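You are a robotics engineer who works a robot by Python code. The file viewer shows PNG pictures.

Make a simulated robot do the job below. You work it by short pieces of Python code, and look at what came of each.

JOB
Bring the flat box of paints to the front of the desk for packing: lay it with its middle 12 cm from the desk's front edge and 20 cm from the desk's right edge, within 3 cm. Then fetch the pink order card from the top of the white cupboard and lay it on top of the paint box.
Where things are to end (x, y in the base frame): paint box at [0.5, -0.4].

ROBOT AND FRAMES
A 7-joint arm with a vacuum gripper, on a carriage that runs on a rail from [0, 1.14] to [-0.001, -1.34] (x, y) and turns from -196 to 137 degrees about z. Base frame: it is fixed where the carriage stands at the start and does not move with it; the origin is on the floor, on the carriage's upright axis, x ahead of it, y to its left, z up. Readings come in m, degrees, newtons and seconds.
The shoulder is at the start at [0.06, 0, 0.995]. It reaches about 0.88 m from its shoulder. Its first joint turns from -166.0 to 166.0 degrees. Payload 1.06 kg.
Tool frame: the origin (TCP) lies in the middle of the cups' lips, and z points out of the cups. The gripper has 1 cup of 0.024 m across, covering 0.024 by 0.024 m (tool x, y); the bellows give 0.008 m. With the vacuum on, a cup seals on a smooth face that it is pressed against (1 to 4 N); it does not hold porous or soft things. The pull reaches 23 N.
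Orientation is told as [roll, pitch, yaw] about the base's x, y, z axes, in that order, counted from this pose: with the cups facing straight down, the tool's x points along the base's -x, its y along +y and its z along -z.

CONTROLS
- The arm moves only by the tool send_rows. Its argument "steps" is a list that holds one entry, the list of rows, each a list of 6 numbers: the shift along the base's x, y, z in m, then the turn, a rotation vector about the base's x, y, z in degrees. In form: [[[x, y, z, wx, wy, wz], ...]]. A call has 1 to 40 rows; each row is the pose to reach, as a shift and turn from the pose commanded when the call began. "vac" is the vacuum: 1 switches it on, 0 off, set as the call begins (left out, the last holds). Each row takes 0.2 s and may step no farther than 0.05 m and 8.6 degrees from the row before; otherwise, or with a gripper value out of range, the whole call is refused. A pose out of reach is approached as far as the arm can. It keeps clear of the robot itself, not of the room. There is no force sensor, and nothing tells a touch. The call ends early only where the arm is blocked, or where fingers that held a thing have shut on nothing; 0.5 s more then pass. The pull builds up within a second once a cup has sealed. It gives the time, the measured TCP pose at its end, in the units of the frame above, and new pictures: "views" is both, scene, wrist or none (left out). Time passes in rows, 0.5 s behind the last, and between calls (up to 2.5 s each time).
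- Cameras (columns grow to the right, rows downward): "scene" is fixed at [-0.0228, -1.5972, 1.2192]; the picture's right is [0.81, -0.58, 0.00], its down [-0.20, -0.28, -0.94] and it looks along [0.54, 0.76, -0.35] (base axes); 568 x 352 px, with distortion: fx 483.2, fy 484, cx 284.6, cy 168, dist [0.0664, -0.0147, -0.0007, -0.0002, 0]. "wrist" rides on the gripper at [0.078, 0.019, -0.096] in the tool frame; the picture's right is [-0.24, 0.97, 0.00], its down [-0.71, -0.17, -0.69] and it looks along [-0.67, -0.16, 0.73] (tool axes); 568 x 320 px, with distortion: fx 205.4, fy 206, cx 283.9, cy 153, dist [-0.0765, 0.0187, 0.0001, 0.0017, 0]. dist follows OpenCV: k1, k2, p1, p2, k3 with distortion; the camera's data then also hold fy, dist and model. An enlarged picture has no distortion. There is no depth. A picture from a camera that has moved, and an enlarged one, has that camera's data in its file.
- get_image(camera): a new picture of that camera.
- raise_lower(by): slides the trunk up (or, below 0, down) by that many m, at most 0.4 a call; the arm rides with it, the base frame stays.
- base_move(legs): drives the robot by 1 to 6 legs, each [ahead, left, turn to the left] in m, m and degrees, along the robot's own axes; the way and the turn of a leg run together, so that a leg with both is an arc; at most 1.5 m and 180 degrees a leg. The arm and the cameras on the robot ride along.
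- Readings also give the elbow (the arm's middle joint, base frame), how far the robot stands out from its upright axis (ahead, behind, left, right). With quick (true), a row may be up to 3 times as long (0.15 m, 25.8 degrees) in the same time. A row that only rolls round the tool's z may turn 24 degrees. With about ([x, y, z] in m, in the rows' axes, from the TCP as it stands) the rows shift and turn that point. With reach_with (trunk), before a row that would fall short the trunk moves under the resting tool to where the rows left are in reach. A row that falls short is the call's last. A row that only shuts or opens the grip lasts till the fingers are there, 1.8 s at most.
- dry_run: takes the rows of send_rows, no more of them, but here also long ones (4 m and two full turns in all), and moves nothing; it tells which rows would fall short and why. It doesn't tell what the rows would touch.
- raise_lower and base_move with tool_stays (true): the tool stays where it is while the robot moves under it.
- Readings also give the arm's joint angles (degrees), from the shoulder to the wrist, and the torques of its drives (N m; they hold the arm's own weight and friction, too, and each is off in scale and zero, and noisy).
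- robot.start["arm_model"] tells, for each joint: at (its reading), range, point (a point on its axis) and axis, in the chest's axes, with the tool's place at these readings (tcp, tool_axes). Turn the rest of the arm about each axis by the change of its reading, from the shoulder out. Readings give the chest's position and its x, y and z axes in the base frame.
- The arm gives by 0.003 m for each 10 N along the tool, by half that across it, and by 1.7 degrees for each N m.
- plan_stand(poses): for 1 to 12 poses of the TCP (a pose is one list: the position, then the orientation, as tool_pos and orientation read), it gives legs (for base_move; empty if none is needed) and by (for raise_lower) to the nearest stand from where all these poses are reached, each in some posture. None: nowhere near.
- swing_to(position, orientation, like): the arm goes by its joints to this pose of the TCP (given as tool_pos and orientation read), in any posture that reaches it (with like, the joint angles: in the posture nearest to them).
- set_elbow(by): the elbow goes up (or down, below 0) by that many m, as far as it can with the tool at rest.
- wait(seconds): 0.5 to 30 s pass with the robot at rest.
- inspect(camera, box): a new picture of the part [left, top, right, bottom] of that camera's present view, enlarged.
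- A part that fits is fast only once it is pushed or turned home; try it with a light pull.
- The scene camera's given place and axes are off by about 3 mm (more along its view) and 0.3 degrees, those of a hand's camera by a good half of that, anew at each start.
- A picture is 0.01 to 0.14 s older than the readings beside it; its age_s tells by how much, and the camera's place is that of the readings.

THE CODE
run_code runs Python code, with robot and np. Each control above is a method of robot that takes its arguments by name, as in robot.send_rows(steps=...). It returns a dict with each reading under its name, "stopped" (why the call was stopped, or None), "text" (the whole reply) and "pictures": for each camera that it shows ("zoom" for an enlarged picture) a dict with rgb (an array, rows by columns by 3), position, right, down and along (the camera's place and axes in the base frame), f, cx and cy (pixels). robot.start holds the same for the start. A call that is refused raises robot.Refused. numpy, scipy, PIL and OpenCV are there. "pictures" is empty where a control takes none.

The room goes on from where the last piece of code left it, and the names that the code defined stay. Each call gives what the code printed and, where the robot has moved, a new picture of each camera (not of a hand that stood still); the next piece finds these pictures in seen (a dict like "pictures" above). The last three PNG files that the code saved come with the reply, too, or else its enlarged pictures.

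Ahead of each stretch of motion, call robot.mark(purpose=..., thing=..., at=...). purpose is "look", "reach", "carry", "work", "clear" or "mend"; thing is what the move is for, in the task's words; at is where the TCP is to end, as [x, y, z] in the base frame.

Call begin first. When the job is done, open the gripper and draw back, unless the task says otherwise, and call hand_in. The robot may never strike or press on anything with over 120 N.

Request:
begin()

```text
The code runs in /workdir/runs/start0.
time_s: 0.0
tool_pos: [0.222, -0.3306, 1.0154]
orientation: [0.0, 0.1, 0.0]
joint angles: [44.4, 0.1, -19.5, 114.8, 0.0, 65.1, -63.9]
joint torques: [-0.33, -7.12, 0.25, -6.19, -0.05, 0.08, -0.03]
elbow: [0.0778, -0.0326, 1.329]
trunk travel left (down, up): [-0.402, 0.188]
robot x, y, heading: [0.0012, 0.0032, 0.3]
stands out: [0.273, 0.223, 1.35, 1.55]
chest position: [-0.0008, -0.0002, 0.9952]
chest axes: [[1.0, 0.0, 0.0], [0.0, 1.0, 0.0], [0.0, 0.0, 1.0]]
at 0 s; pictures: scene, wrist
```

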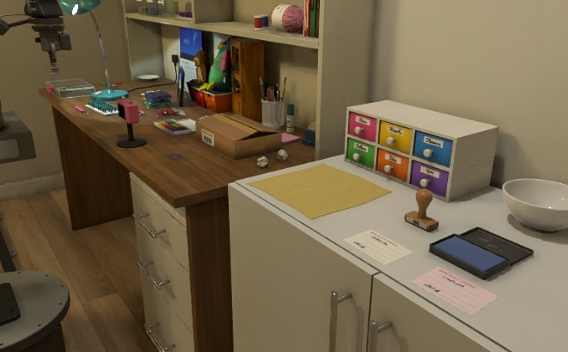

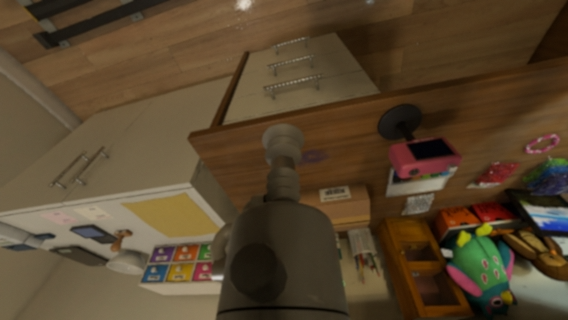

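```python
import numpy as np
from PIL import Image
print(robot.start.keys())
print(robot.start['text'])
print(robot.start['arm_model'])
for k,p in robot.start['pictures'].items():
    print(k,{a:b for a,b in p.items() if a!='rgb'})
z1=robot.inspect(camera='scene',box=[100,70,300,194])
z2=robot.inspect(camera='scene',box=[135,95,225,151])
z3=robot.inspect(camera='scene',box=[330,200,530,324])
print(z1['text'])
```

```text
dict_keys(['stopped', 'text', 'time_s', 'tool_pos', 'orientation', 'joint angles', 'joint torques', 'elbow', 'trunk travel left (down, up)', 'robot x, y, heading', 'stands out', 'chest position', 'chest axes', 'pictures', 'arm_model'])
time_s: 0.0
tool_pos: [0.222, -0.3306, 1.0154]
orientation: [0.0, 0.1, 0.0]
joint angles: [44.4, 0.1, -19.5, 114.8, 0.0, 65.1, -63.9]
joint torques: [-0.33, -7.12, 0.25, -6.19, -0.05, 0.08, -0.03]
elbow: [0.0778, -0.0326, 1.329]
trunk travel left (down, up): [-0.402, 0.188]
robot x, y, heading: [0.0012, 0.0032, 0.3]
stands out: [0.273, 0.223, 1.35, 1.55]
chest position: [-0.0008, -0.0002, 0.9952]
chest axes: [[1.0, 0.0, 0.0], [0.0, 1.0, 0.0], [0.0, 0.0, 1.0]]
{'at': [44.4, 0.09, -19.52, 114.84, 0.03, 65.08, -63.94], 'range': [[-164.0, 164.0], [-84.0, 118.0], [-147.0, 147.0], [2.0, 147.0], [-164.0, 164.0], [-115.0, 115.0], [-172.0, 172.0]], 'point': [[0.06, 0.0, -0.1637], [0.06, 0.0, 0.0], [0.0601, -0.0001, 0.0994], [0.0766, -0.0336, 0.3313], [0.1278, -0.1382, 0.318], [0.222, -0.3308, 0.2183], [0.222, -0.3308, 0.1483]], 'axis': [[0.0, 0.0, -1.0], [0.6997, 0.7144, 0.0], [0.0011, -0.001, 1.0], [0.8982, 0.4395, -0.0005], [0.3984, -0.8147, -0.4214], [0.8983, 0.4393, 0.0], [0.0, 0.0, -1.0]], 'slides': [False, False, False, False, False, False, False], 'tcp': [0.222, -0.3308, 0.0203], 'tool_axes': [[-1.0, 0.0, 0.0], [0.0, 1.0, 0.0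], [0.0, 0.0, -1.0]]}
scene {'position': array([-0.0228, -1.5972,  1.2192]), 'right': array([ 0.8137, -0.5813,  0.    ]), 'down': array([-0.2033, -0.2845, -0.9369]), 'along': array([ 0.5446,  0.7623, -0.3497]), 'f': 483.2, 'cx': 284.6, 'cy': 168.0, 'fy': 484.0, 'dist': array([ 0.0664, -0.0147, -0.0007, -0.0002,  0.    ]), 'model': 'radial', 'age_s': 0.097}
wrist {'position': array([ 0.1426, -0.3134,  1.1099]), 'right': array([0.236 , 0.9718, 0.0011]), 'down': array([ 0.7075, -0.1726,  0.6853]), 'along': array([ 0.6661, -0.161 , -0.7282]), 'f': 205.4, 'cx': 283.9, 'cy': 153.0, 'fy': 206.0, 'dist': array([-0.0765,  0.0187,  0.0001,  0.0017,  0.    ]), 'model': 'radial', 'age_s': 0.029}
2.84 times; it has an f, cx and cy of its own
at 0 s; pictures: 002_zoom.png, 003_zoom.png, 004_zoom.png
```

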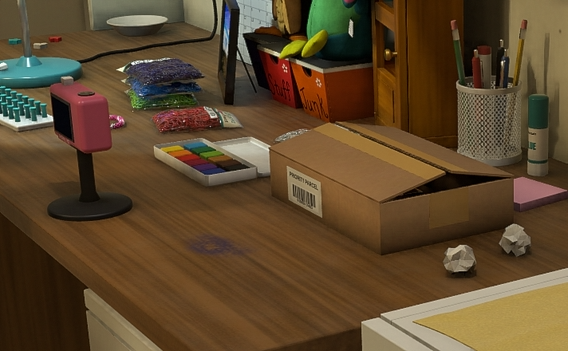

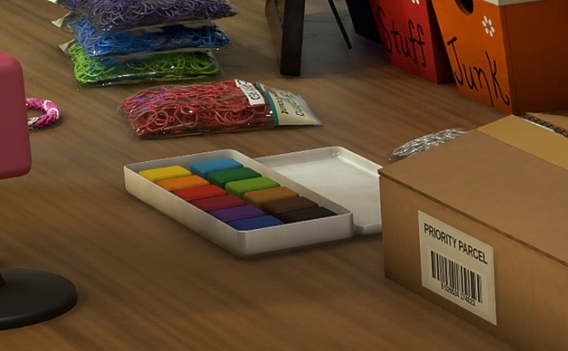

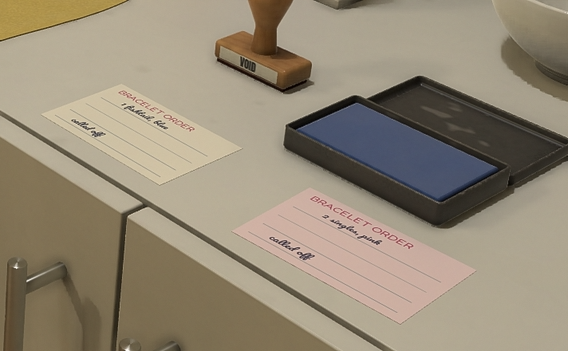

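```python
z4=robot.inspect(camera='scene',box=[30,50,170,137])
z5=robot.inspect(camera='wrist',box=[360,130,500,230])
z6=robot.inspect(camera='wrist',box=[170,90,400,240])
for z in (z2,z4,z5,z6):
    print({a:b for a,b in z['pictures']['zoom'].items() if a!='rgb'}, z['pictures']['zoom']['rgb'].shape)
```

```text
{'position': array([-0.0228, -1.5972,  1.2192]), 'right': array([ 0.8137, -0.5813,  0.    ]), 'down': array([-0.2033, -0.2845, -0.9369]), 'along': array([ 0.5446,  0.7623, -0.3497]), 'f': 3035.8, 'cx': 937.6, 'cy': 456.5, 'age_s': 0.097} (351, 568, 3)
{'position': array([-0.0228, -1.5972,  1.2192]), 'right': array([ 0.8137, -0.5813,  0.    ]), 'down': array([-0.2033, -0.2845, -0.9369]), 'along': array([ 0.5446,  0.7623, -0.3497]), 'f': 1959.7, 'cx': 1022.0, 'cy': 474.0, 'age_s': 0.097} (351, 568, 3)
{'position': array([ 0.1426, -0.3134,  1.1099]), 'right': array([0.236 , 0.9718, 0.0011]), 'down': array([ 0.7075, -0.1726,  0.6853]), 'along': array([ 0.6661, -0.161 , -0.7282]), 'f': 613.4, 'cx': -176.0, 'cy': 73.2, 'age_s': 0.029} (319, 568, 3)
{'position': array([ 0.1426, -0.3134,  1.1099]), 'right': array([0.236 , 0.9718, 0.0011]), 'down': array([ 0.7075, -0.1726,  0.6853]), 'along': array([ 0.6661, -0.161 , -0.7282]), 'f': 423.2, 'cx': 282.4, 'cy': 133.5, 'age_s': 0.029} (319, 568, 3)
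at 0 s; pictures: 005_zoom.png, 006_zoom.png, 007_zoom.png
```

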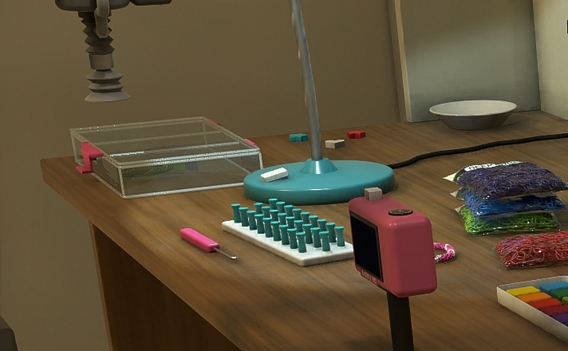

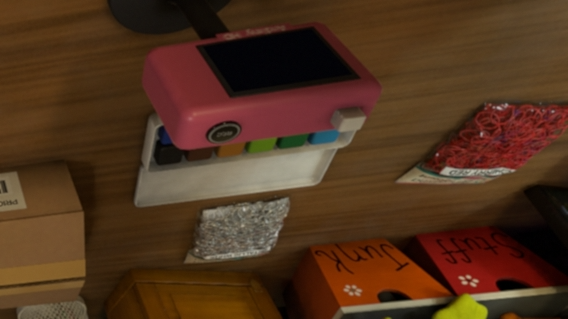

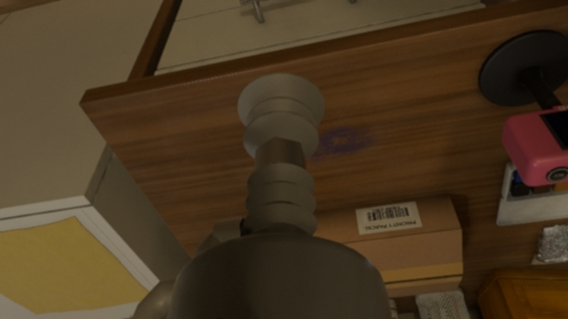

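```python
import cv2
def ray(p,u,v):
    f=p['f']; fy=p.get('fy',f)
    if p.get('dist') is not None:
        K=np.array([[f,0,p['cx']],[0,fy,p['cy']],[0,0,1.]])
        x,y=cv2.undistortPoints(np.array([[[u,v]]],float),K,np.array(p['dist'],float))[0,0]
    else:
        x,y=(u-p['cx'])/f,(v-p['cy'])/fy
    d=np.array(p['along'])+x*np.array(p['right'])+y*np.array(p['down'])
    return np.array(p['position']),d/np.linalg.norm(d)
def onz(p,u,v,z):
    o,d=ray(p,u,v); return o+d*(z-o[2])/d[2]
def proj(p,X):
    X=np.array(X,float)-p['position']
    x,y,z=X@p['right'],X@p['down'],X@p['along']
    x/=z;y/=z
    if p.get('dist') is not None:
        k1,k2,p1,p2,k3=p['dist']; r=x*x+y*y; s=1+k1*r+k2*r*r+k3*r**3
        x,y=x*s+2*p1*x*y+p2*(r+2*x*x), y*s+p1*(r+2*y*y)+2*p2*x*y
    return np.array([p['cx']+p['f']*x,p['cy']+p.get('fy',p['f'])*y])
def tri(obs):
    A=np.zeros((3,3));b=np.zeros(3)
    rs=[ray(*o) for o in obs]
    for o,d in rs:
        M=np.eye(3)-np.outer(d,d);A+=M;b+=M@o
    X=np.linalg.solve(A,b)
    return X,[float(np.linalg.norm(np.cross(X-o,d))) for o,d in rs]
Z=lambda z:z['pictures']['zoom']
np.set_printoptions(precision=4,suppress=True)
S0=robot.start['pictures']['scene'];W0=robot.start['pictures']['wrist']
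z7=robot.inspect(camera='scene',box=[150,160,250,222])
z8=robot.inspect(camera='scene',box=[148,108,208,145])
def big(p,name,s=2,box=None):
    im=Image.fromarray(p['rgb'])
    if box: im=im.crop(box)
    im.resize((im.width*s,im.height*s),Image.BICUBIC).save(name)
big(Z(z7),'a.png');big(Z(z8),'b.png');big(Z(z5),'c.png')
print(tri([(Z(z2),338,148),(Z(z5),320,184)]))
print(tri([(Z(z1),210,244),(Z(z6),340,141)]))
```

```text
(array([0.7021, 0.0244, 0.7651]), [0.0016192572812230438, 0.001619257281223086])
(array([ 0.4907, -0.329 ,  0.759 ]), [0.00017622681928610977, 0.00017622681928601542])
at 0 s; pictures: a.png, b.png, c.png
```

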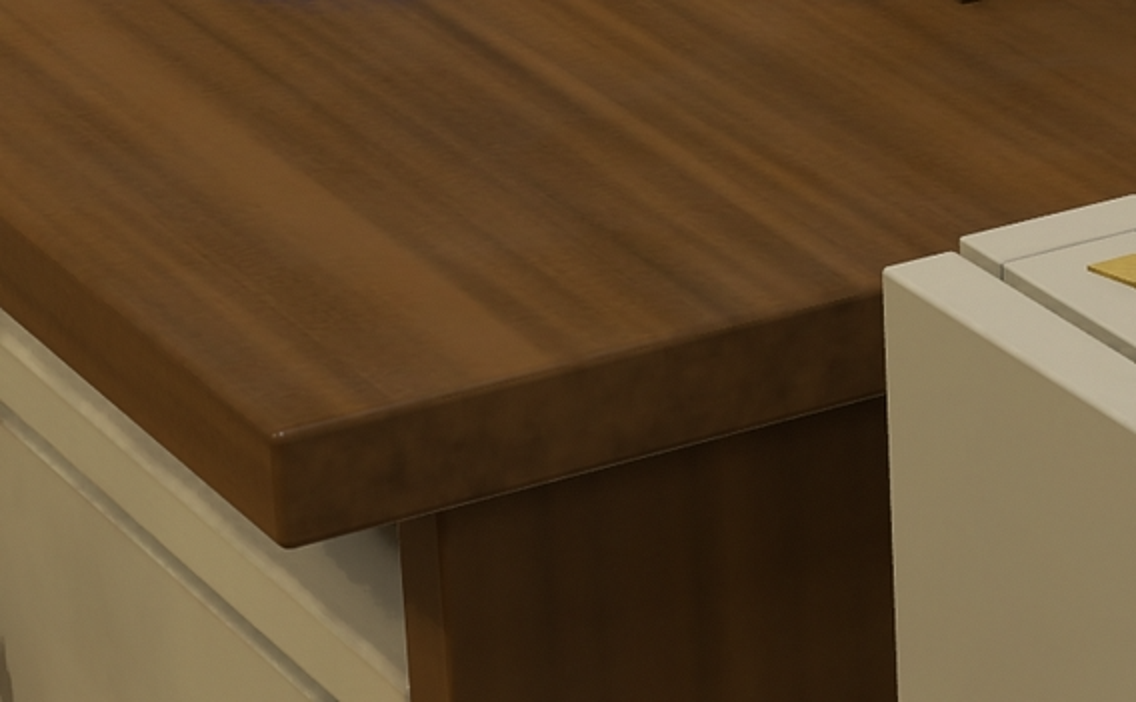

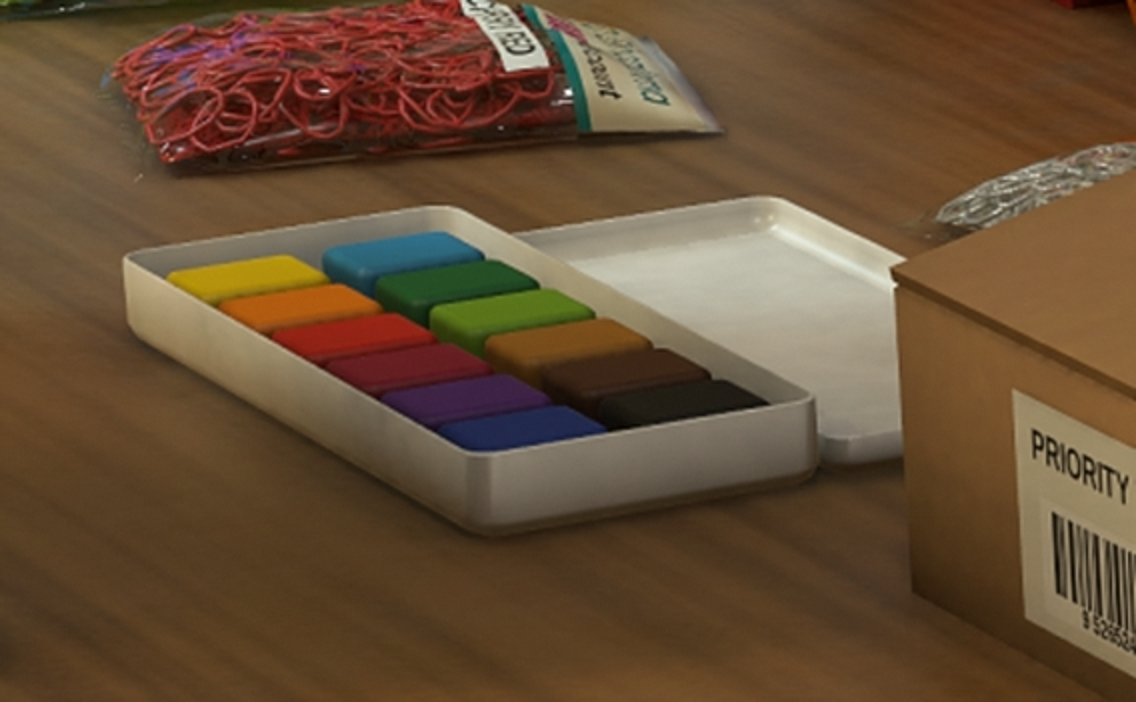

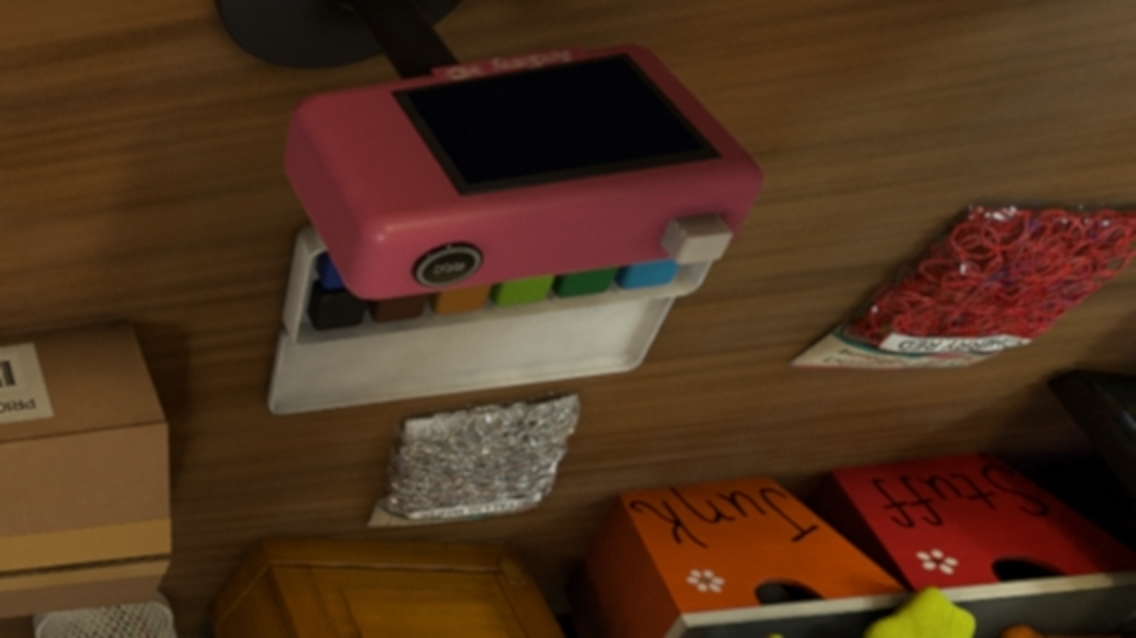

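```python
h=lambda u,v,s=2:((u+.5)/s-.5,(v+.5)/s-.5)
print('desk corner',tri([(Z(z7),*h(279,436)),(Z(z6),80,104)]))
for z in (.75,.755,.76): print(z,onz(Z(z7),*h(279,436),z),onz(Z(z6),80,104,z))
print('lightblue',tri([(Z(z8),*h(402,248)),(Z(z5),*h(648,274))]))
print('lgreen',tri([(Z(z8),*h(512,305)),(Z(z5),*h(523,291))]))
print('lid far corner',tri([(Z(z8),*h(770,196)),(Z(z5),*h(637,369))]))
print('tray far corner',tri([(Z(z8),*h(445,207)),(Z(z5),*h(696,291))]))
print('tray near back corner',tri([(Z(z8),*h(814,396)),(Z(z5),*h(290,340))]))
zd=.76
for n,uv in dict(fl=(128,328),fr=(482,535),br=(818,472),lidr=(830,468)).items(): print(n,onz(Z(z8),*h(*uv),zd))
for zt in (.775,.778):
  for n,uv in dict(fl=(124,257),fr=(478,455),br=(815,396),bl=(445,206)).items(): print(zt,n,onz(Z(z8),*h(*uv),zt))
for n,uv in dict(a=(271,411),b=(637,369),c=(672,300),d=(284,335)).items(): print('lid',n,onz(Z(z5),*h(*uv),.765))
print('parcel',onz(Z(z1),272,194,zd),onz(Z(z1),382,254,zd),onz(Z(z1),513,222,zd))
print('parcel top',tri([(Z(z8),*h(893,268)),(Z(z5),*h(166,423))]))
print('cam base',onz(Z(z1),90,205,zd+.005),onz(Z(z1),48,210,zd+.005),onz(Z(z1),132,203,zd+.005))
print('cam button',tri([(Z(z4),400,211),(Z(z5),*h(448,265))]),tri([(Z(z4),373,190),(Z(z5),*h(704,245))]))
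print('paper balls',onz(Z(z1),459,268,zd+.005),onz(Z(z1),515,248,zd+.005))
z9=robot.inspect(camera='wrist',box=[20,170,230,290])
z10=robot.inspect(camera='scene',box=[220,140,420,264])
big(Z(z9),'a.png');big(Z(z10),'b.png');big(Z(z3),'c.png')
```

```text
desk corner (array([ 0.374 , -0.5957,  0.7525]), [0.0004314357460722776, 0.0004314357460722146])
0.75 [ 0.3756 -0.5909  0.75  ] [ 0.3762 -0.5979  0.75  ]
0.755 [ 0.3713 -0.6016  0.755 ] [ 0.3729 -0.5939  0.755 ]
0.76 [ 0.3671 -0.6124  0.76  ] [ 0.3697 -0.59    0.76  ]
lightblue (array([ 0.6156, -0.0016,  0.7748]), [0.001558116071767058, 0.0015581160717670522])
lgreen (array([ 0.6169, -0.0485,  0.7738]), [0.001337564291886568, 0.0013375642918866822])
lid far corner (array([0.7004, 0.0218, 0.7666]), [0.0011912956590547097, 0.0011912956590547621])
tray far corner (array([0.6341, 0.0223, 0.7743]), [0.0010314978770930951, 0.0010314978770931155])
tray near back corner (array([ 0.6333, -0.1392,  0.773 ]), [0.0005768812828709925, 0.0005768812828711468])
fl [0.5693 0.0221 0.76  ]
fr [ 0.5686 -0.1422  0.76  ]
br [ 0.6328 -0.1405  0.76  ]
lidr [ 0.6356 -0.1395  0.76  ]
0.775 fl [0.568 0.017 0.775]
0.775 fr [ 0.5682 -0.1445  0.775 ]
0.775 br [ 0.6316 -0.1442  0.775 ]
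0.775 bl [0.6315 0.0172 0.775 ]
0.778 fl [0.564  0.0061 0.778 ]
0.778 fr [ 0.5642 -0.1543  0.778 ]
0.778 br [ 0.6271 -0.154   0.778 ]
0.778 bl [0.6271 0.0063 0.778 ]
lid a [ 0.7004 -0.138   0.765 ]
lid b [0.7054 0.0244 0.765 ]
lid c [0.6538 0.0242 0.765 ]
lid d [ 0.6394 -0.1384  0.765 ]
parcel [ 0.6181 -0.2096  0.76  ] [ 0.617  -0.4607  0.76  ] [ 0.7829 -0.4531  0.76  ]
parcel top (array([ 0.6201, -0.2049,  0.8135]), [0.0002072589570115799, 0.00020725895701181792])
cam base [ 0.4299 -0.146   0.765 ] [ 0.3865 -0.1373  0.765 ] [ 0.4702 -0.1657  0.765 ]
cam button (array([ 0.4334, -0.1642,  0.8933]), [5.8242854239451944e-05, 5.824285423954521e-05]) (array([ 0.4332, -0.1058,  0.8988]), [5.184514100031348e-05, 5.18451410002525e-05])
paper balls [ 0.65   -0.5513  0.765 ] [ 0.7276 -0.535   0.765 ]
at 0 s; pictures: a.png, b.png, c.png
```

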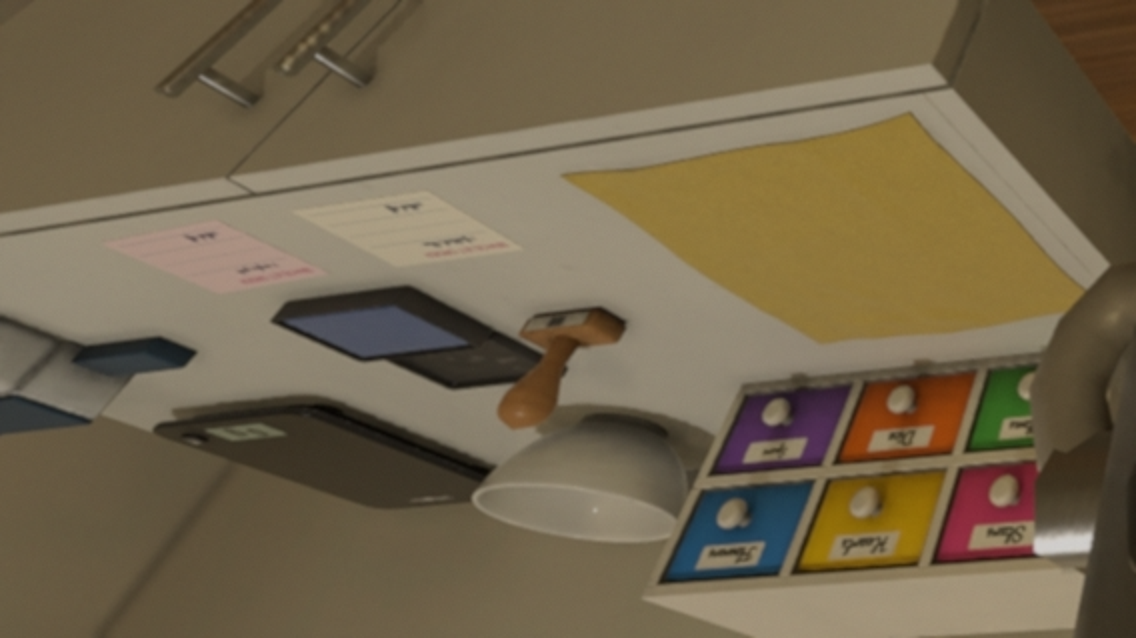

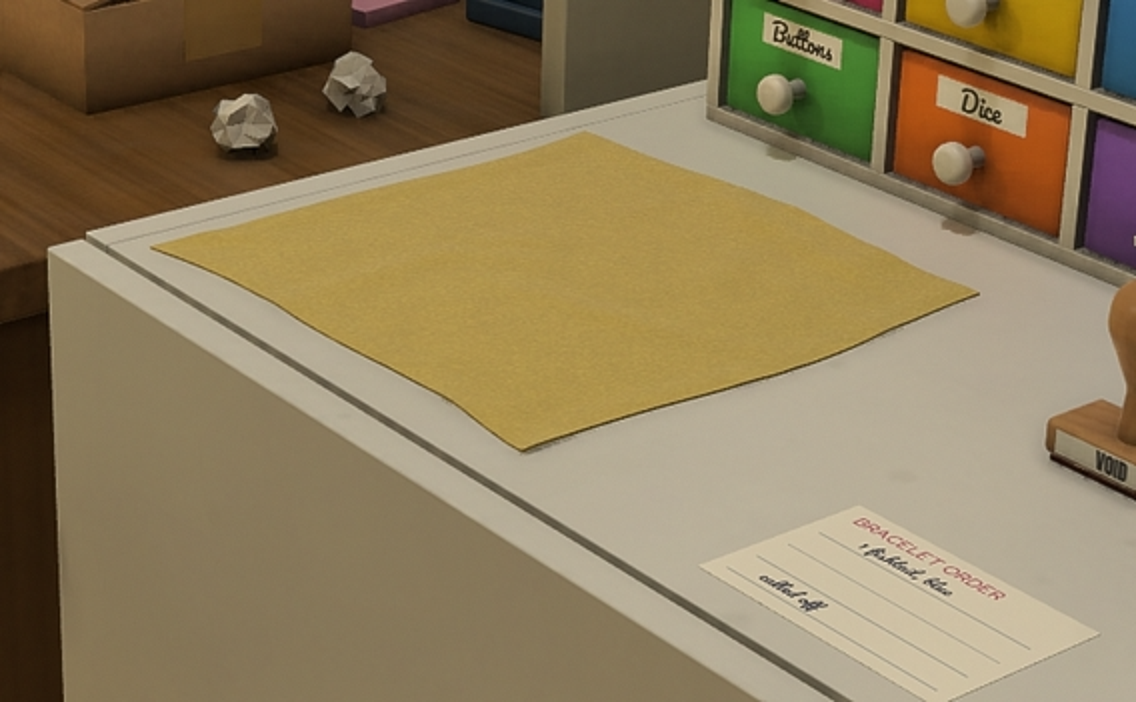

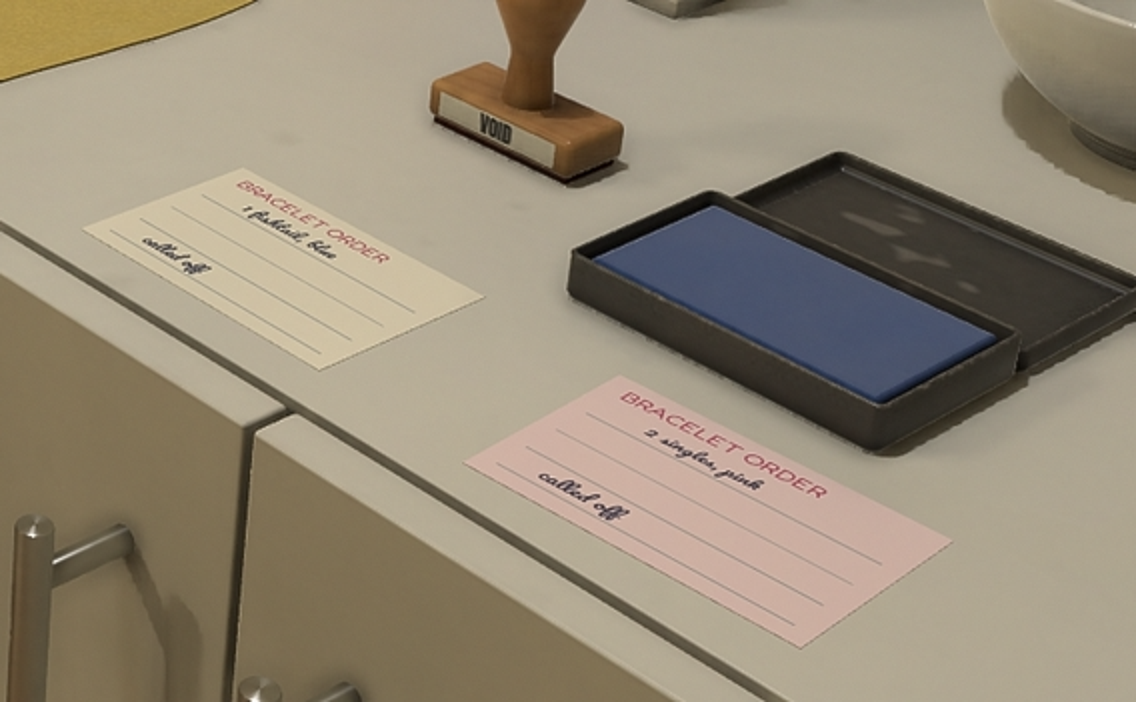

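```python
sc=[(463,463),(620,375),(953,541),(802,647)]
wr=[(219,221),(326,274),(219,293),(104,245)]
for a,b in zip(sc,wr): print(tri([(Z(z3),*h(*a)),(Z(z9),*h(*b))]))
sc2=[(83,231),(245,168),(485,296),(322,369)]
wr2=[(428,192),(523,250),(396,266),(293,212)]
for a,b in zip(sc2,wr2): print(tri([(Z(z3),*h(*a)),(Z(z9),*h(*b))]))
print('cup corner',tri([(Z(z10),*h(49,248)),(Z(z9),*h(932,65))]))
print(tri([(Z(z10),*h(150,248)),(Z(z9),*h(911,113))]),tri([(Z(z10),*h(523,451)),(Z(z9),*h(562,176))]))
print('tcp in scene',proj(Z(z4),robot.start['tool_pos']),'in wrist',proj(Z(z6),robot.start['tool_pos']))
for poses in ([[0.655,-0.06,0.76,0,0,0],[0.52,-0.4,0.76,0,0,0]],[[0.44,-1.27,0.9,0,0,0]],[[0.655,-0.06,0.76,0,0,0],[0.52,-0.4,0.76,0,0,0],[0.44,-1.27,0.9,0,0,0]],[[0.52,-0.4,0.76,0,0,0],[0.44,-1.27,0.9,0,0,0]]):
    print(robot.plan_stand(poses=poses)['text'])
z11=robot.inspect(camera='scene',box=[0,0,140,87])
z12=robot.inspect(camera='scene',box=[100,0,380,174])
big(Z(z11),'a.png');big(Z(z12),'b.png');big(W0,'c.png')
```

```text
(array([ 0.5228, -1.1762,  0.7807]), [0.00025178205550477215, 0.0002517820555047403])
(array([ 0.5934, -1.1742,  0.7821]), [0.0007971975510357053, 0.0007971975510356434])
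(array([ 0.5998, -1.2776,  0.7806]), [0.0009747598891212946, 0.0009747598891215072])
(array([ 0.5289, -1.2809,  0.7805]), [0.000358198575142169, 0.00035819857514231594])
(array([ 0.5253, -1.0155,  0.7814]), [7.014650044224758e-05, 7.01465004424404e-05])
(array([ 0.5974, -1.0166,  0.7822]), [0.0004834818058876546, 0.0004834818058878009])
(array([ 0.5971, -1.1202,  0.7814]), [0.001101817272018141, 0.0011018172720182455])
(array([ 0.5256, -1.1198,  0.7812]), [0.0007508420757947636, 0.0007508420757948003])
cup corner (array([ 0.4885, -0.6503,  0.7808]), [4.854475233229367e-05, 4.8544752332291674e-05])
(array([ 0.5196, -0.6811,  0.7839]), [0.00028853662802892513, 0.000288536628028838]) (array([ 0.5282, -0.9192,  0.7834]), [0.00036566550040705395, 0.0003656655004073163])
tcp in scene [122.5019 106.9271] in wrist [288.9262 114.4037]
legs: [[0.0, -0.0754, 0.0]]
by: 0.0
legs: [[-0.0004, -0.9004, 0.0]]
by: 0.0
legs: None
by: None
legs: [[-0.0004, -0.8254, 0.0]]
by: 0.0
at 0 s; pictures: scene, wrist, a.png, b.png, c.png
```

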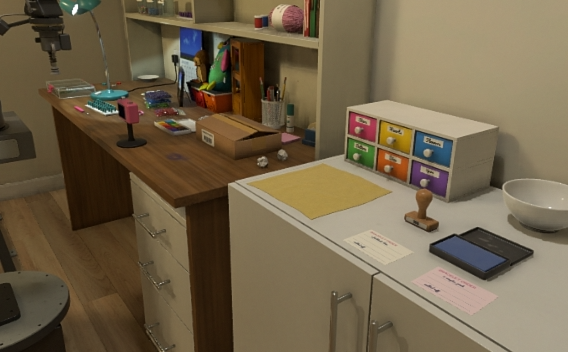

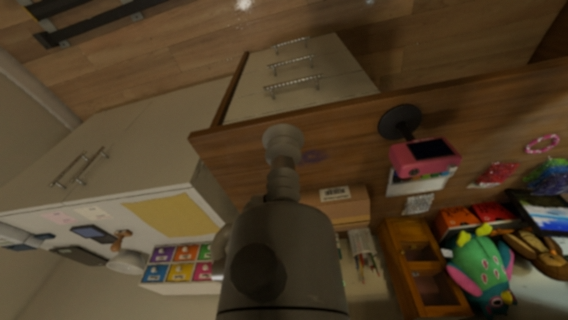

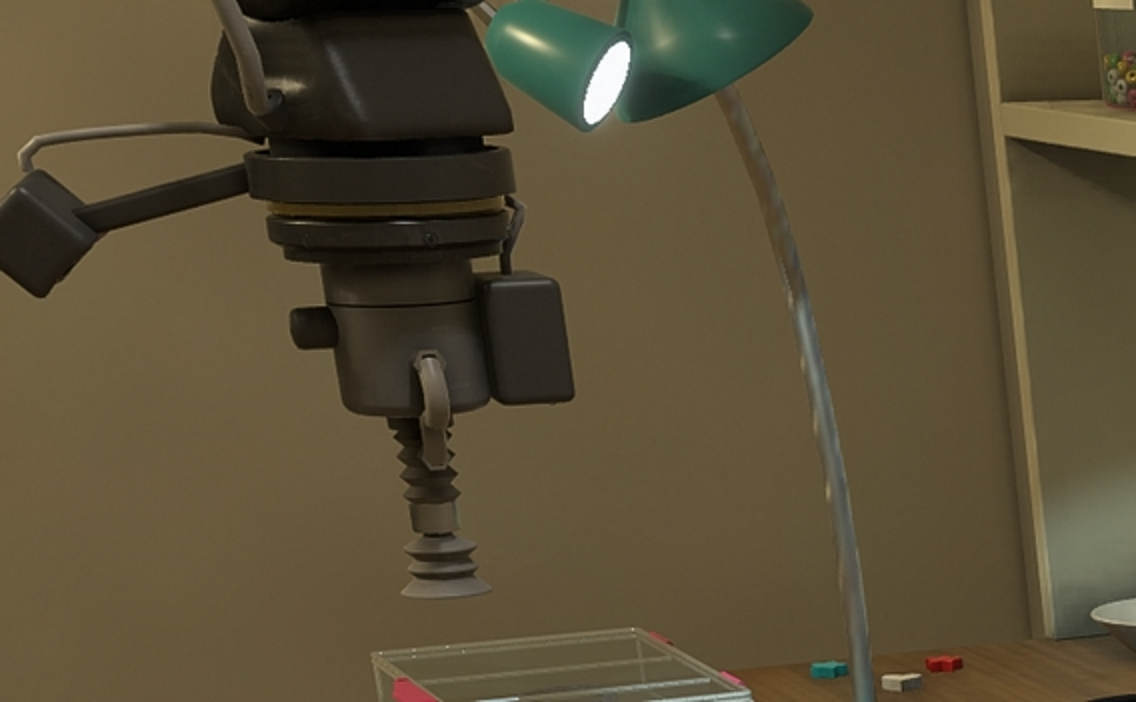

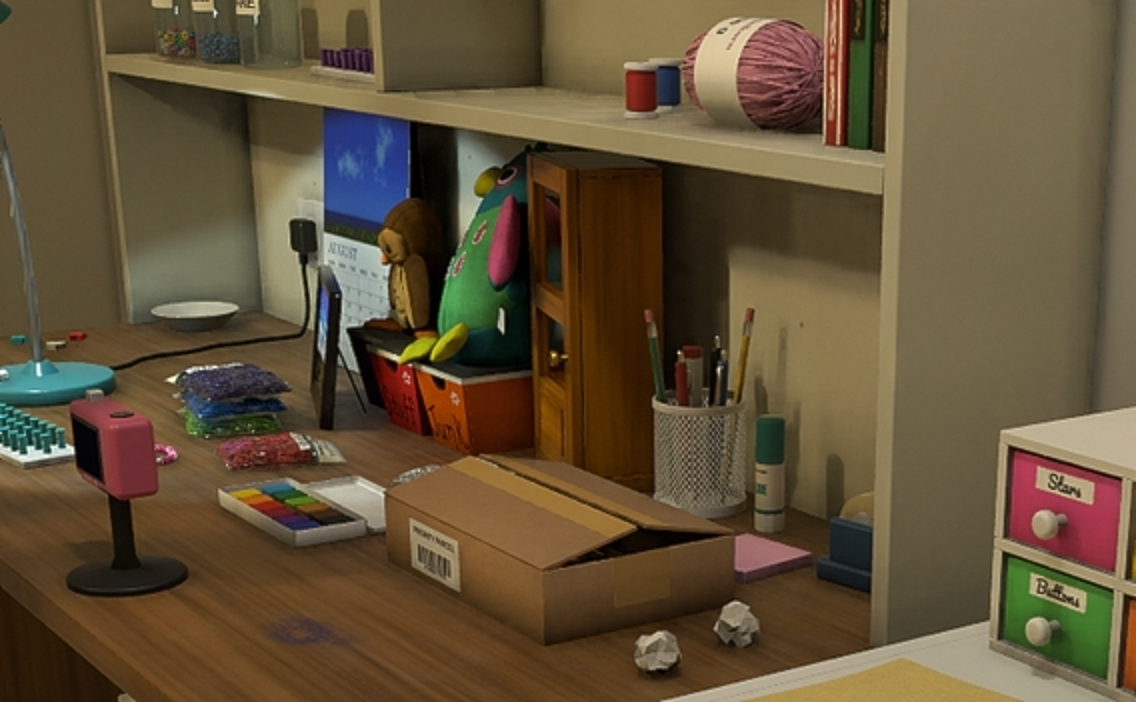

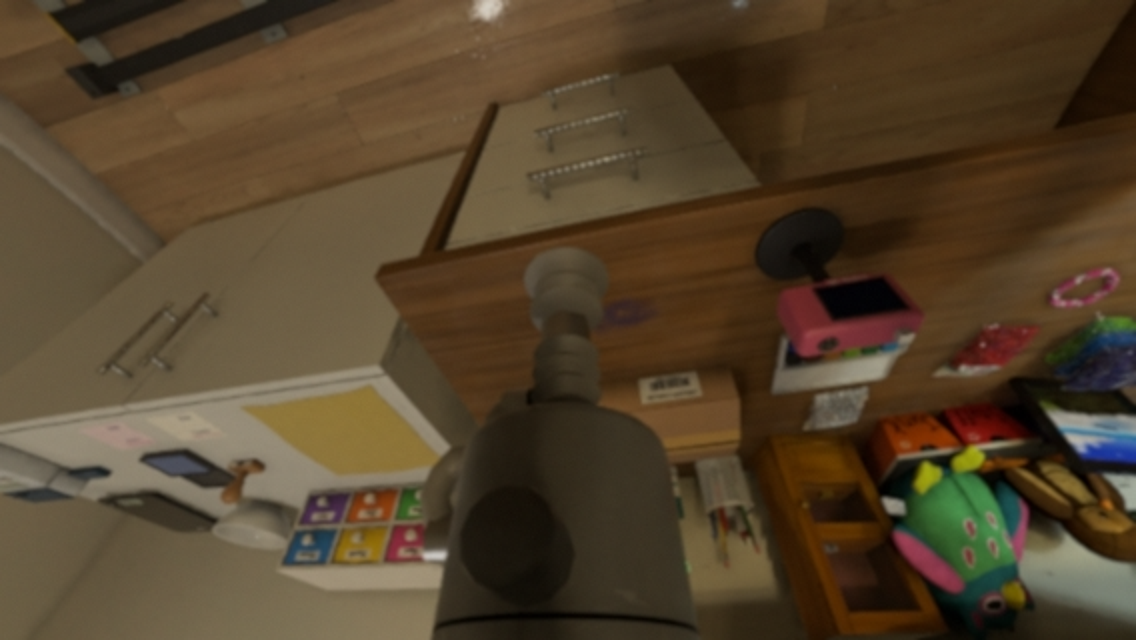

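```python
z13=robot.inspect(camera='scene',box=[35,0,115,50])
z14=robot.inspect(camera='scene',box=[0,0,284,352])
z15=robot.inspect(camera='wrist',box=[330,130,568,320])
big(Z(z13),'a.png');big(Z(z14),'b.png');big(Z(z15),'c.png')
o,d=ray(Z(z11),*h(606,80))
for y in (-.4,-.3,-.2,0,.2,.4,.6): print(o+d*(y-o[1])/d[1])
print('lamp base',onz(Z(z4),318,178,.775))
o,d=ray(Z(z12),*h(884,160));print('shelf front',o+d*(-.58-o[1])/d[1])
print('hutch left foot',onz(Z(z12),*h(127,323),.757))
p0=np.array(robot.start['tool_pos'])
print(robot.dry_run(steps=[[list(np.array(p)-p0)+[0,0,0] for p in ([.5,-.16,1.0],[.655,-.06,.86],[.655,-.06,.757],[.655,-.06,.88],[.62,-.3,.88],[.535,-.4,.85],[.535,-.4,.757])]])['text'])
```

```text
[ 0.2635 -0.4     1.1671]
[ 0.2874 -0.3     1.1627]
[ 0.3113 -0.2     1.1584]
[0.3591 0.     1.1497]
[0.4069 0.2    1.1409]
[0.4547 0.4    1.1322]
[0.5026 0.6    1.1235]
lamp base [0.581  0.5665 0.775 ]
shelf front [ 0.813  -0.58    1.0872]
hutch left foot [0.8077 0.9484 0.757 ]
every row is in reach
at 0 s; pictures: scene, wrist, a.png, b.png, c.png
```

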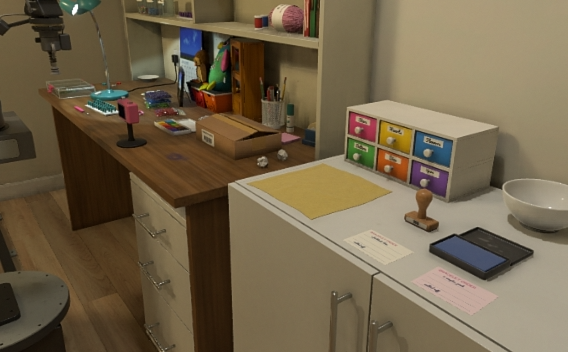

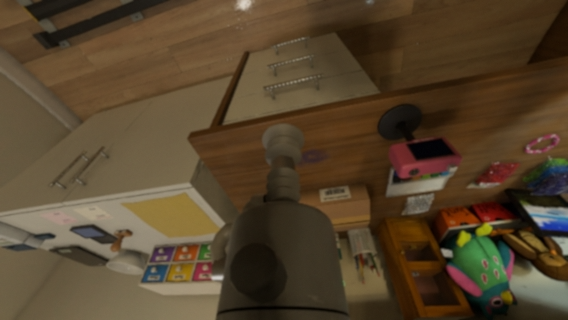

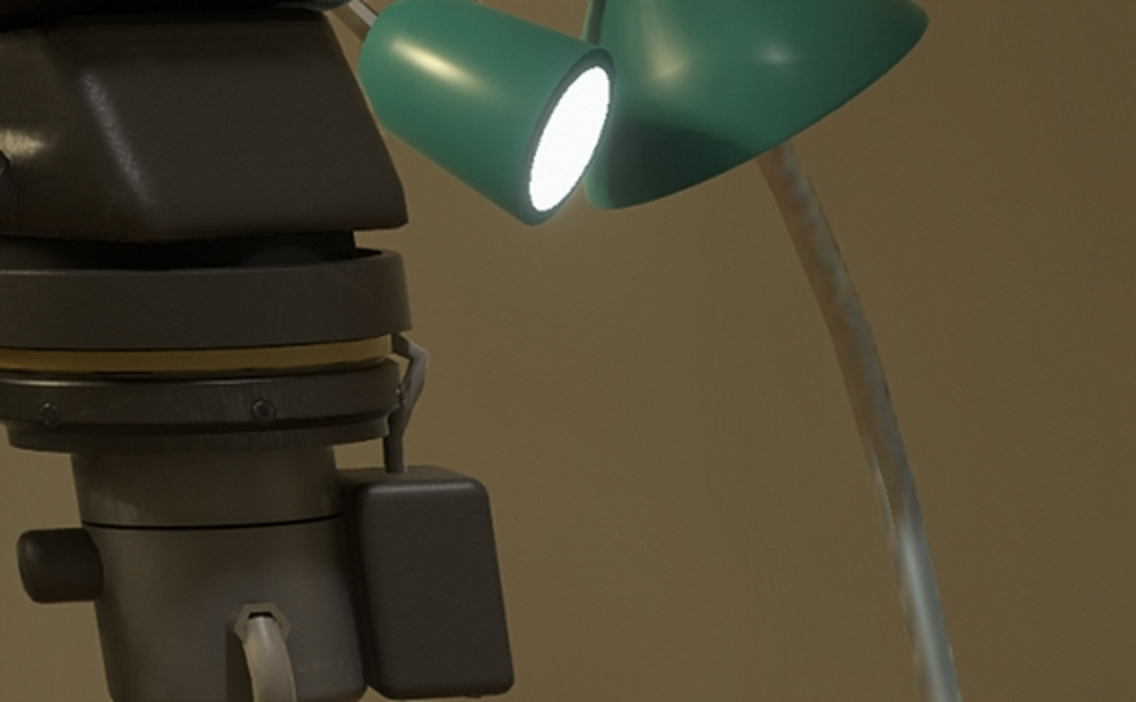

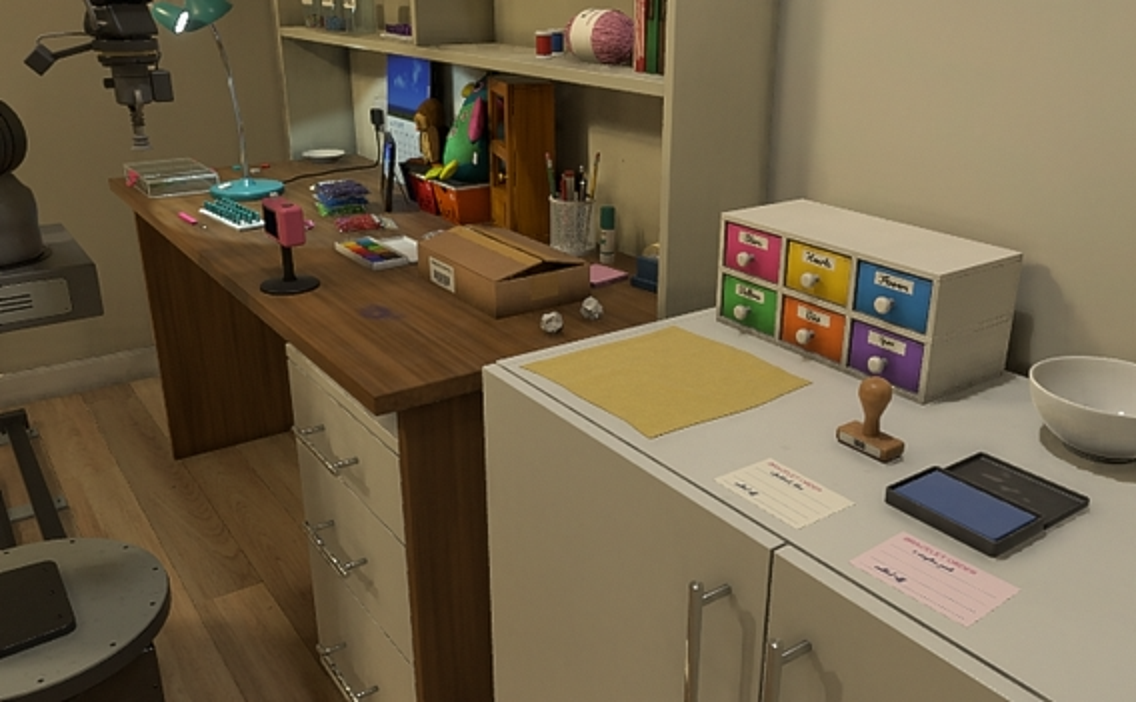

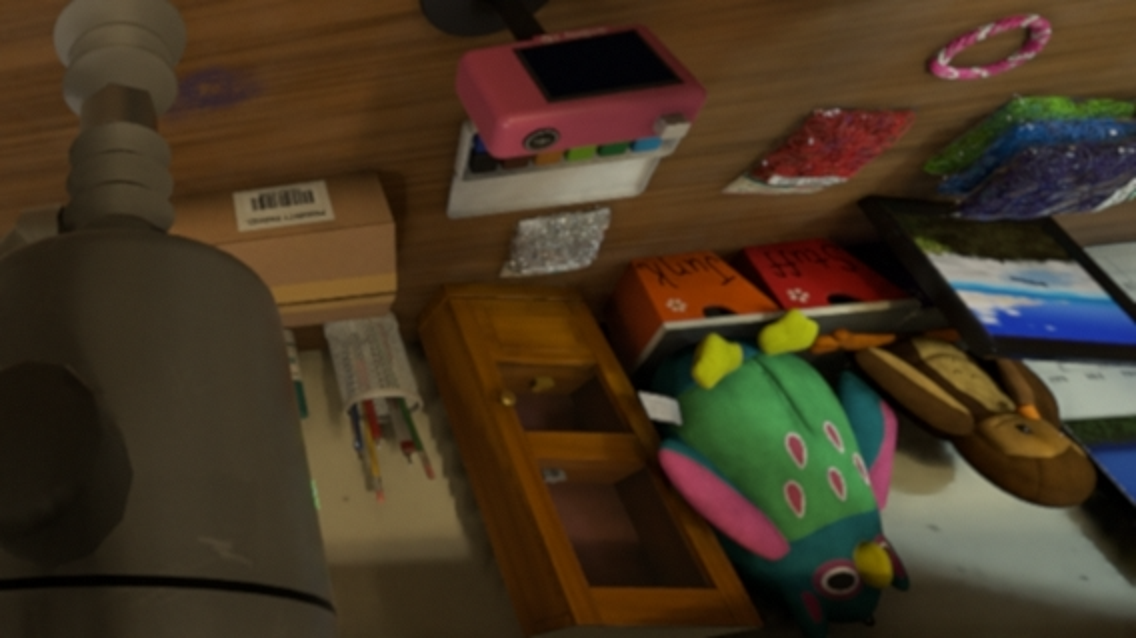

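```python
from scipy.spatial.transform import Rotation as Rot
def smooth(pts,r=0.05,n=30):
    pts=[np.array(p,float) for p in pts]; out=[pts[0]]
    for i in range(1,len(pts)-1):
        a,b,c=pts[i-1],pts[i],pts[i+1]
        la,lc=np.linalg.norm(a-b),np.linalg.norm(c-b)
        rr=r[i-1] if hasattr(r,'__len__') else r
        A=b+(a-b)/la*min(rr,la*.5);C=b+(c-b)/lc*min(rr,lc*.5)
        for t in np.linspace(0,1,n): out.append((1-t)**2*A+2*t*(1-t)*b+t*t*C)
    out.append(pts[-1]); return np.array(out)
def path(pts,vmax=.045,acc=.012,dec=.012,r=.05):
    P=smooth(pts,r); s=np.r_[0,np.cumsum(np.linalg.norm(np.diff(P,axis=0),axis=1))]; L=s[-1]
    for N in range(1,200):
        k=np.arange(N); v=np.minimum(np.minimum(acc*(k+1),dec*(N-k)),vmax)
        if v.sum()>=L: break
    ss=np.cumsum(v)*L/v.sum()
    return np.c_[[np.interp(ss,s,P[:,i]) for i in range(3)]].T
def rows_of(P,p0,rot=(0,0,0),frac=1.):
    N=len(P); R=[]
    for i,p in enumerate(P):
        t=min(1,(i+1)/(N*frac)); t=t*t*(3-2*t)
        R.append([float(x) for x in list(p-p0)+list(np.array(rot,float)*t)])
    return R
cmd=np.array(robot.start['tool_pos'])
def go(wps,rot=(0,0,0),frac=1.,vac=None,views='both',**k):
    global cmd,last
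    P=path([cmd]+list(wps),**k); R=rows_of(P,cmd,rot,frac)
    kw=dict(steps=[R],views=views)
    if vac is not None: kw['vac']=vac
    last=robot.send_rows(**kw); cmd=P[-1].copy()
    print(len(R),'rows; cmd',cmd,'stopped',last['stopped']); print(last['text']); return last
robot.mark(purpose='reach',thing='paint box',at=[.656,-.06,.76])
r1=go([[.56,-.10,.995],[.656,-.06,.92],[.656,-.06,.825]],r=.08)
W1=r1['pictures']['wrist'];S1=r1['pictures']['scene']
w1=robot.inspect(camera='wrist',box=[140,20,430,183])
big(Z(w1),'a.png');big(W1,'b.png')
```

```text
17 rows; cmd [ 0.656 -0.06   0.825] stopped None
time_s: 3.8
tool_pos: [0.6562, -0.0605, 0.8244]
orientation: [0.0, 0.2, 0.0]
joint angles: [7.3, 51.6, 2.6, 69.7, -2.3, 58.7, -4.5]
joint torques: [-0.18, -19.03, 0.51, -5.61, -0.04, 0.0, -0.04]
elbow: [0.3406, -0.0339, 1.1711]
joints allow a turn about the tool's z of: [200.0, -190.0]
trunk travel left (down, up): [-0.402, 0.188]
robot x, y, heading: [0.0012, 0.0032, 0.3]
stands out: [0.701, 0.223, 1.35, 1.55]
chest position: [-0.0007, -0.0002, 0.9952]
chest axes: [[1.0, 0.0, -0.0001], [0.0, 1.0, 0.0], [0.0001, 0.0, 1.0]]
at 4 s; pictures: scene, wrist, a.png, b.png
```

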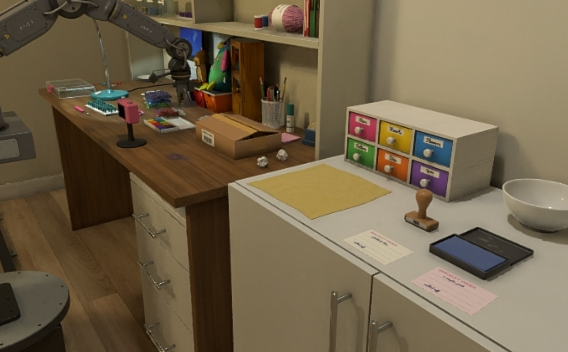

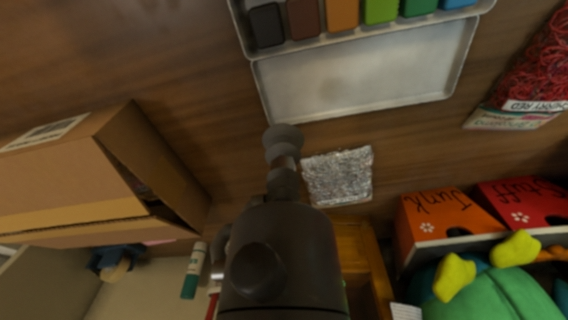

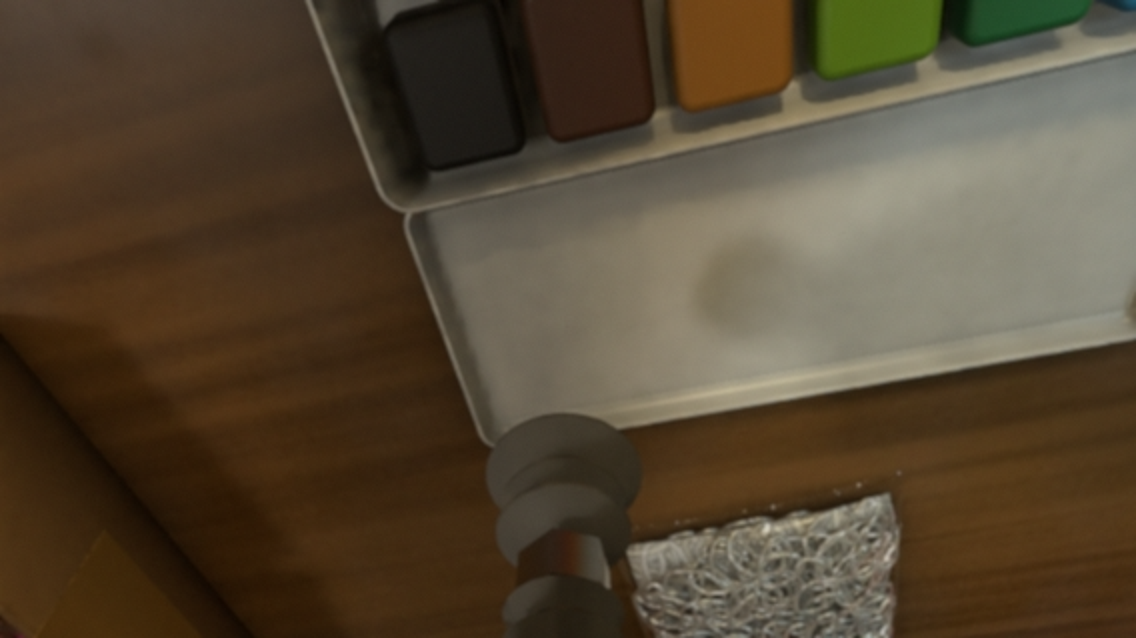

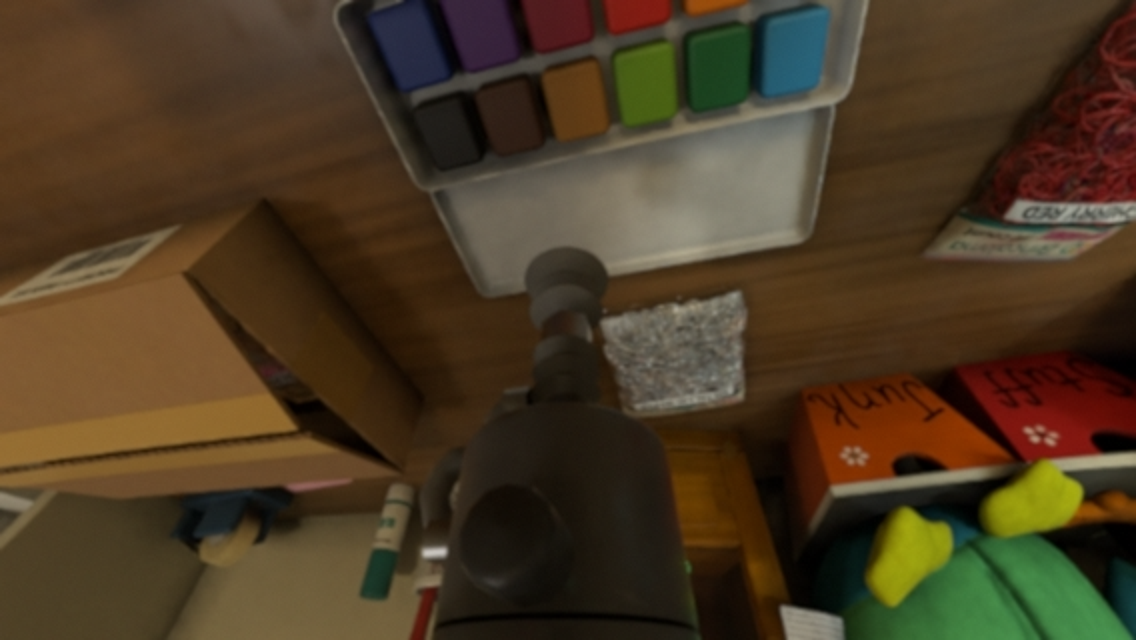

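```python
W2=robot.get_image(camera='wrist')['pictures']['wrist']
print({a:b for a,b in W2.items() if a!='rgb'});print({a:b for a,b in W1.items() if a!='rgb'})
s2=robot.inspect(camera='scene',box=[138,100,208,143])
w2=robot.inspect(camera='wrist',box=[215,0,505,163])
big(Z(s2),'a.png');big(Z(w2),'b.png');big(W2,'c.png')
```

```text
{'position': array([ 0.577 , -0.0422,  0.9203]), 'right': array([0.2348, 0.972 , 0.0017]), 'down': array([ 0.7079, -0.1722,  0.685 ]), 'along': array([ 0.6662, -0.1597, -0.7285]), 'f': 205.4, 'cx': 283.9, 'cy': 153.0, 'fy': 206.0, 'dist': array([-0.0765,  0.0187,  0.0001,  0.0017,  0.    ]), 'model': 'radial', 'age_s': 0.044}
{'position': array([ 0.5771, -0.0421,  0.9199]), 'right': array([0.2348, 0.972 , 0.0016]), 'down': array([ 0.7085, -0.1722,  0.6844]), 'along': array([ 0.6656, -0.1596, -0.7291]), 'f': 205.4, 'cx': 283.9, 'cy': 153.0, 'fy': 206.0, 'dist': array([-0.0765,  0.0187,  0.0001,  0.0017,  0.    ]), 'model': 'radial', 'age_s': 0.034}
at 4 s; pictures: a.png, b.png, c.png
```

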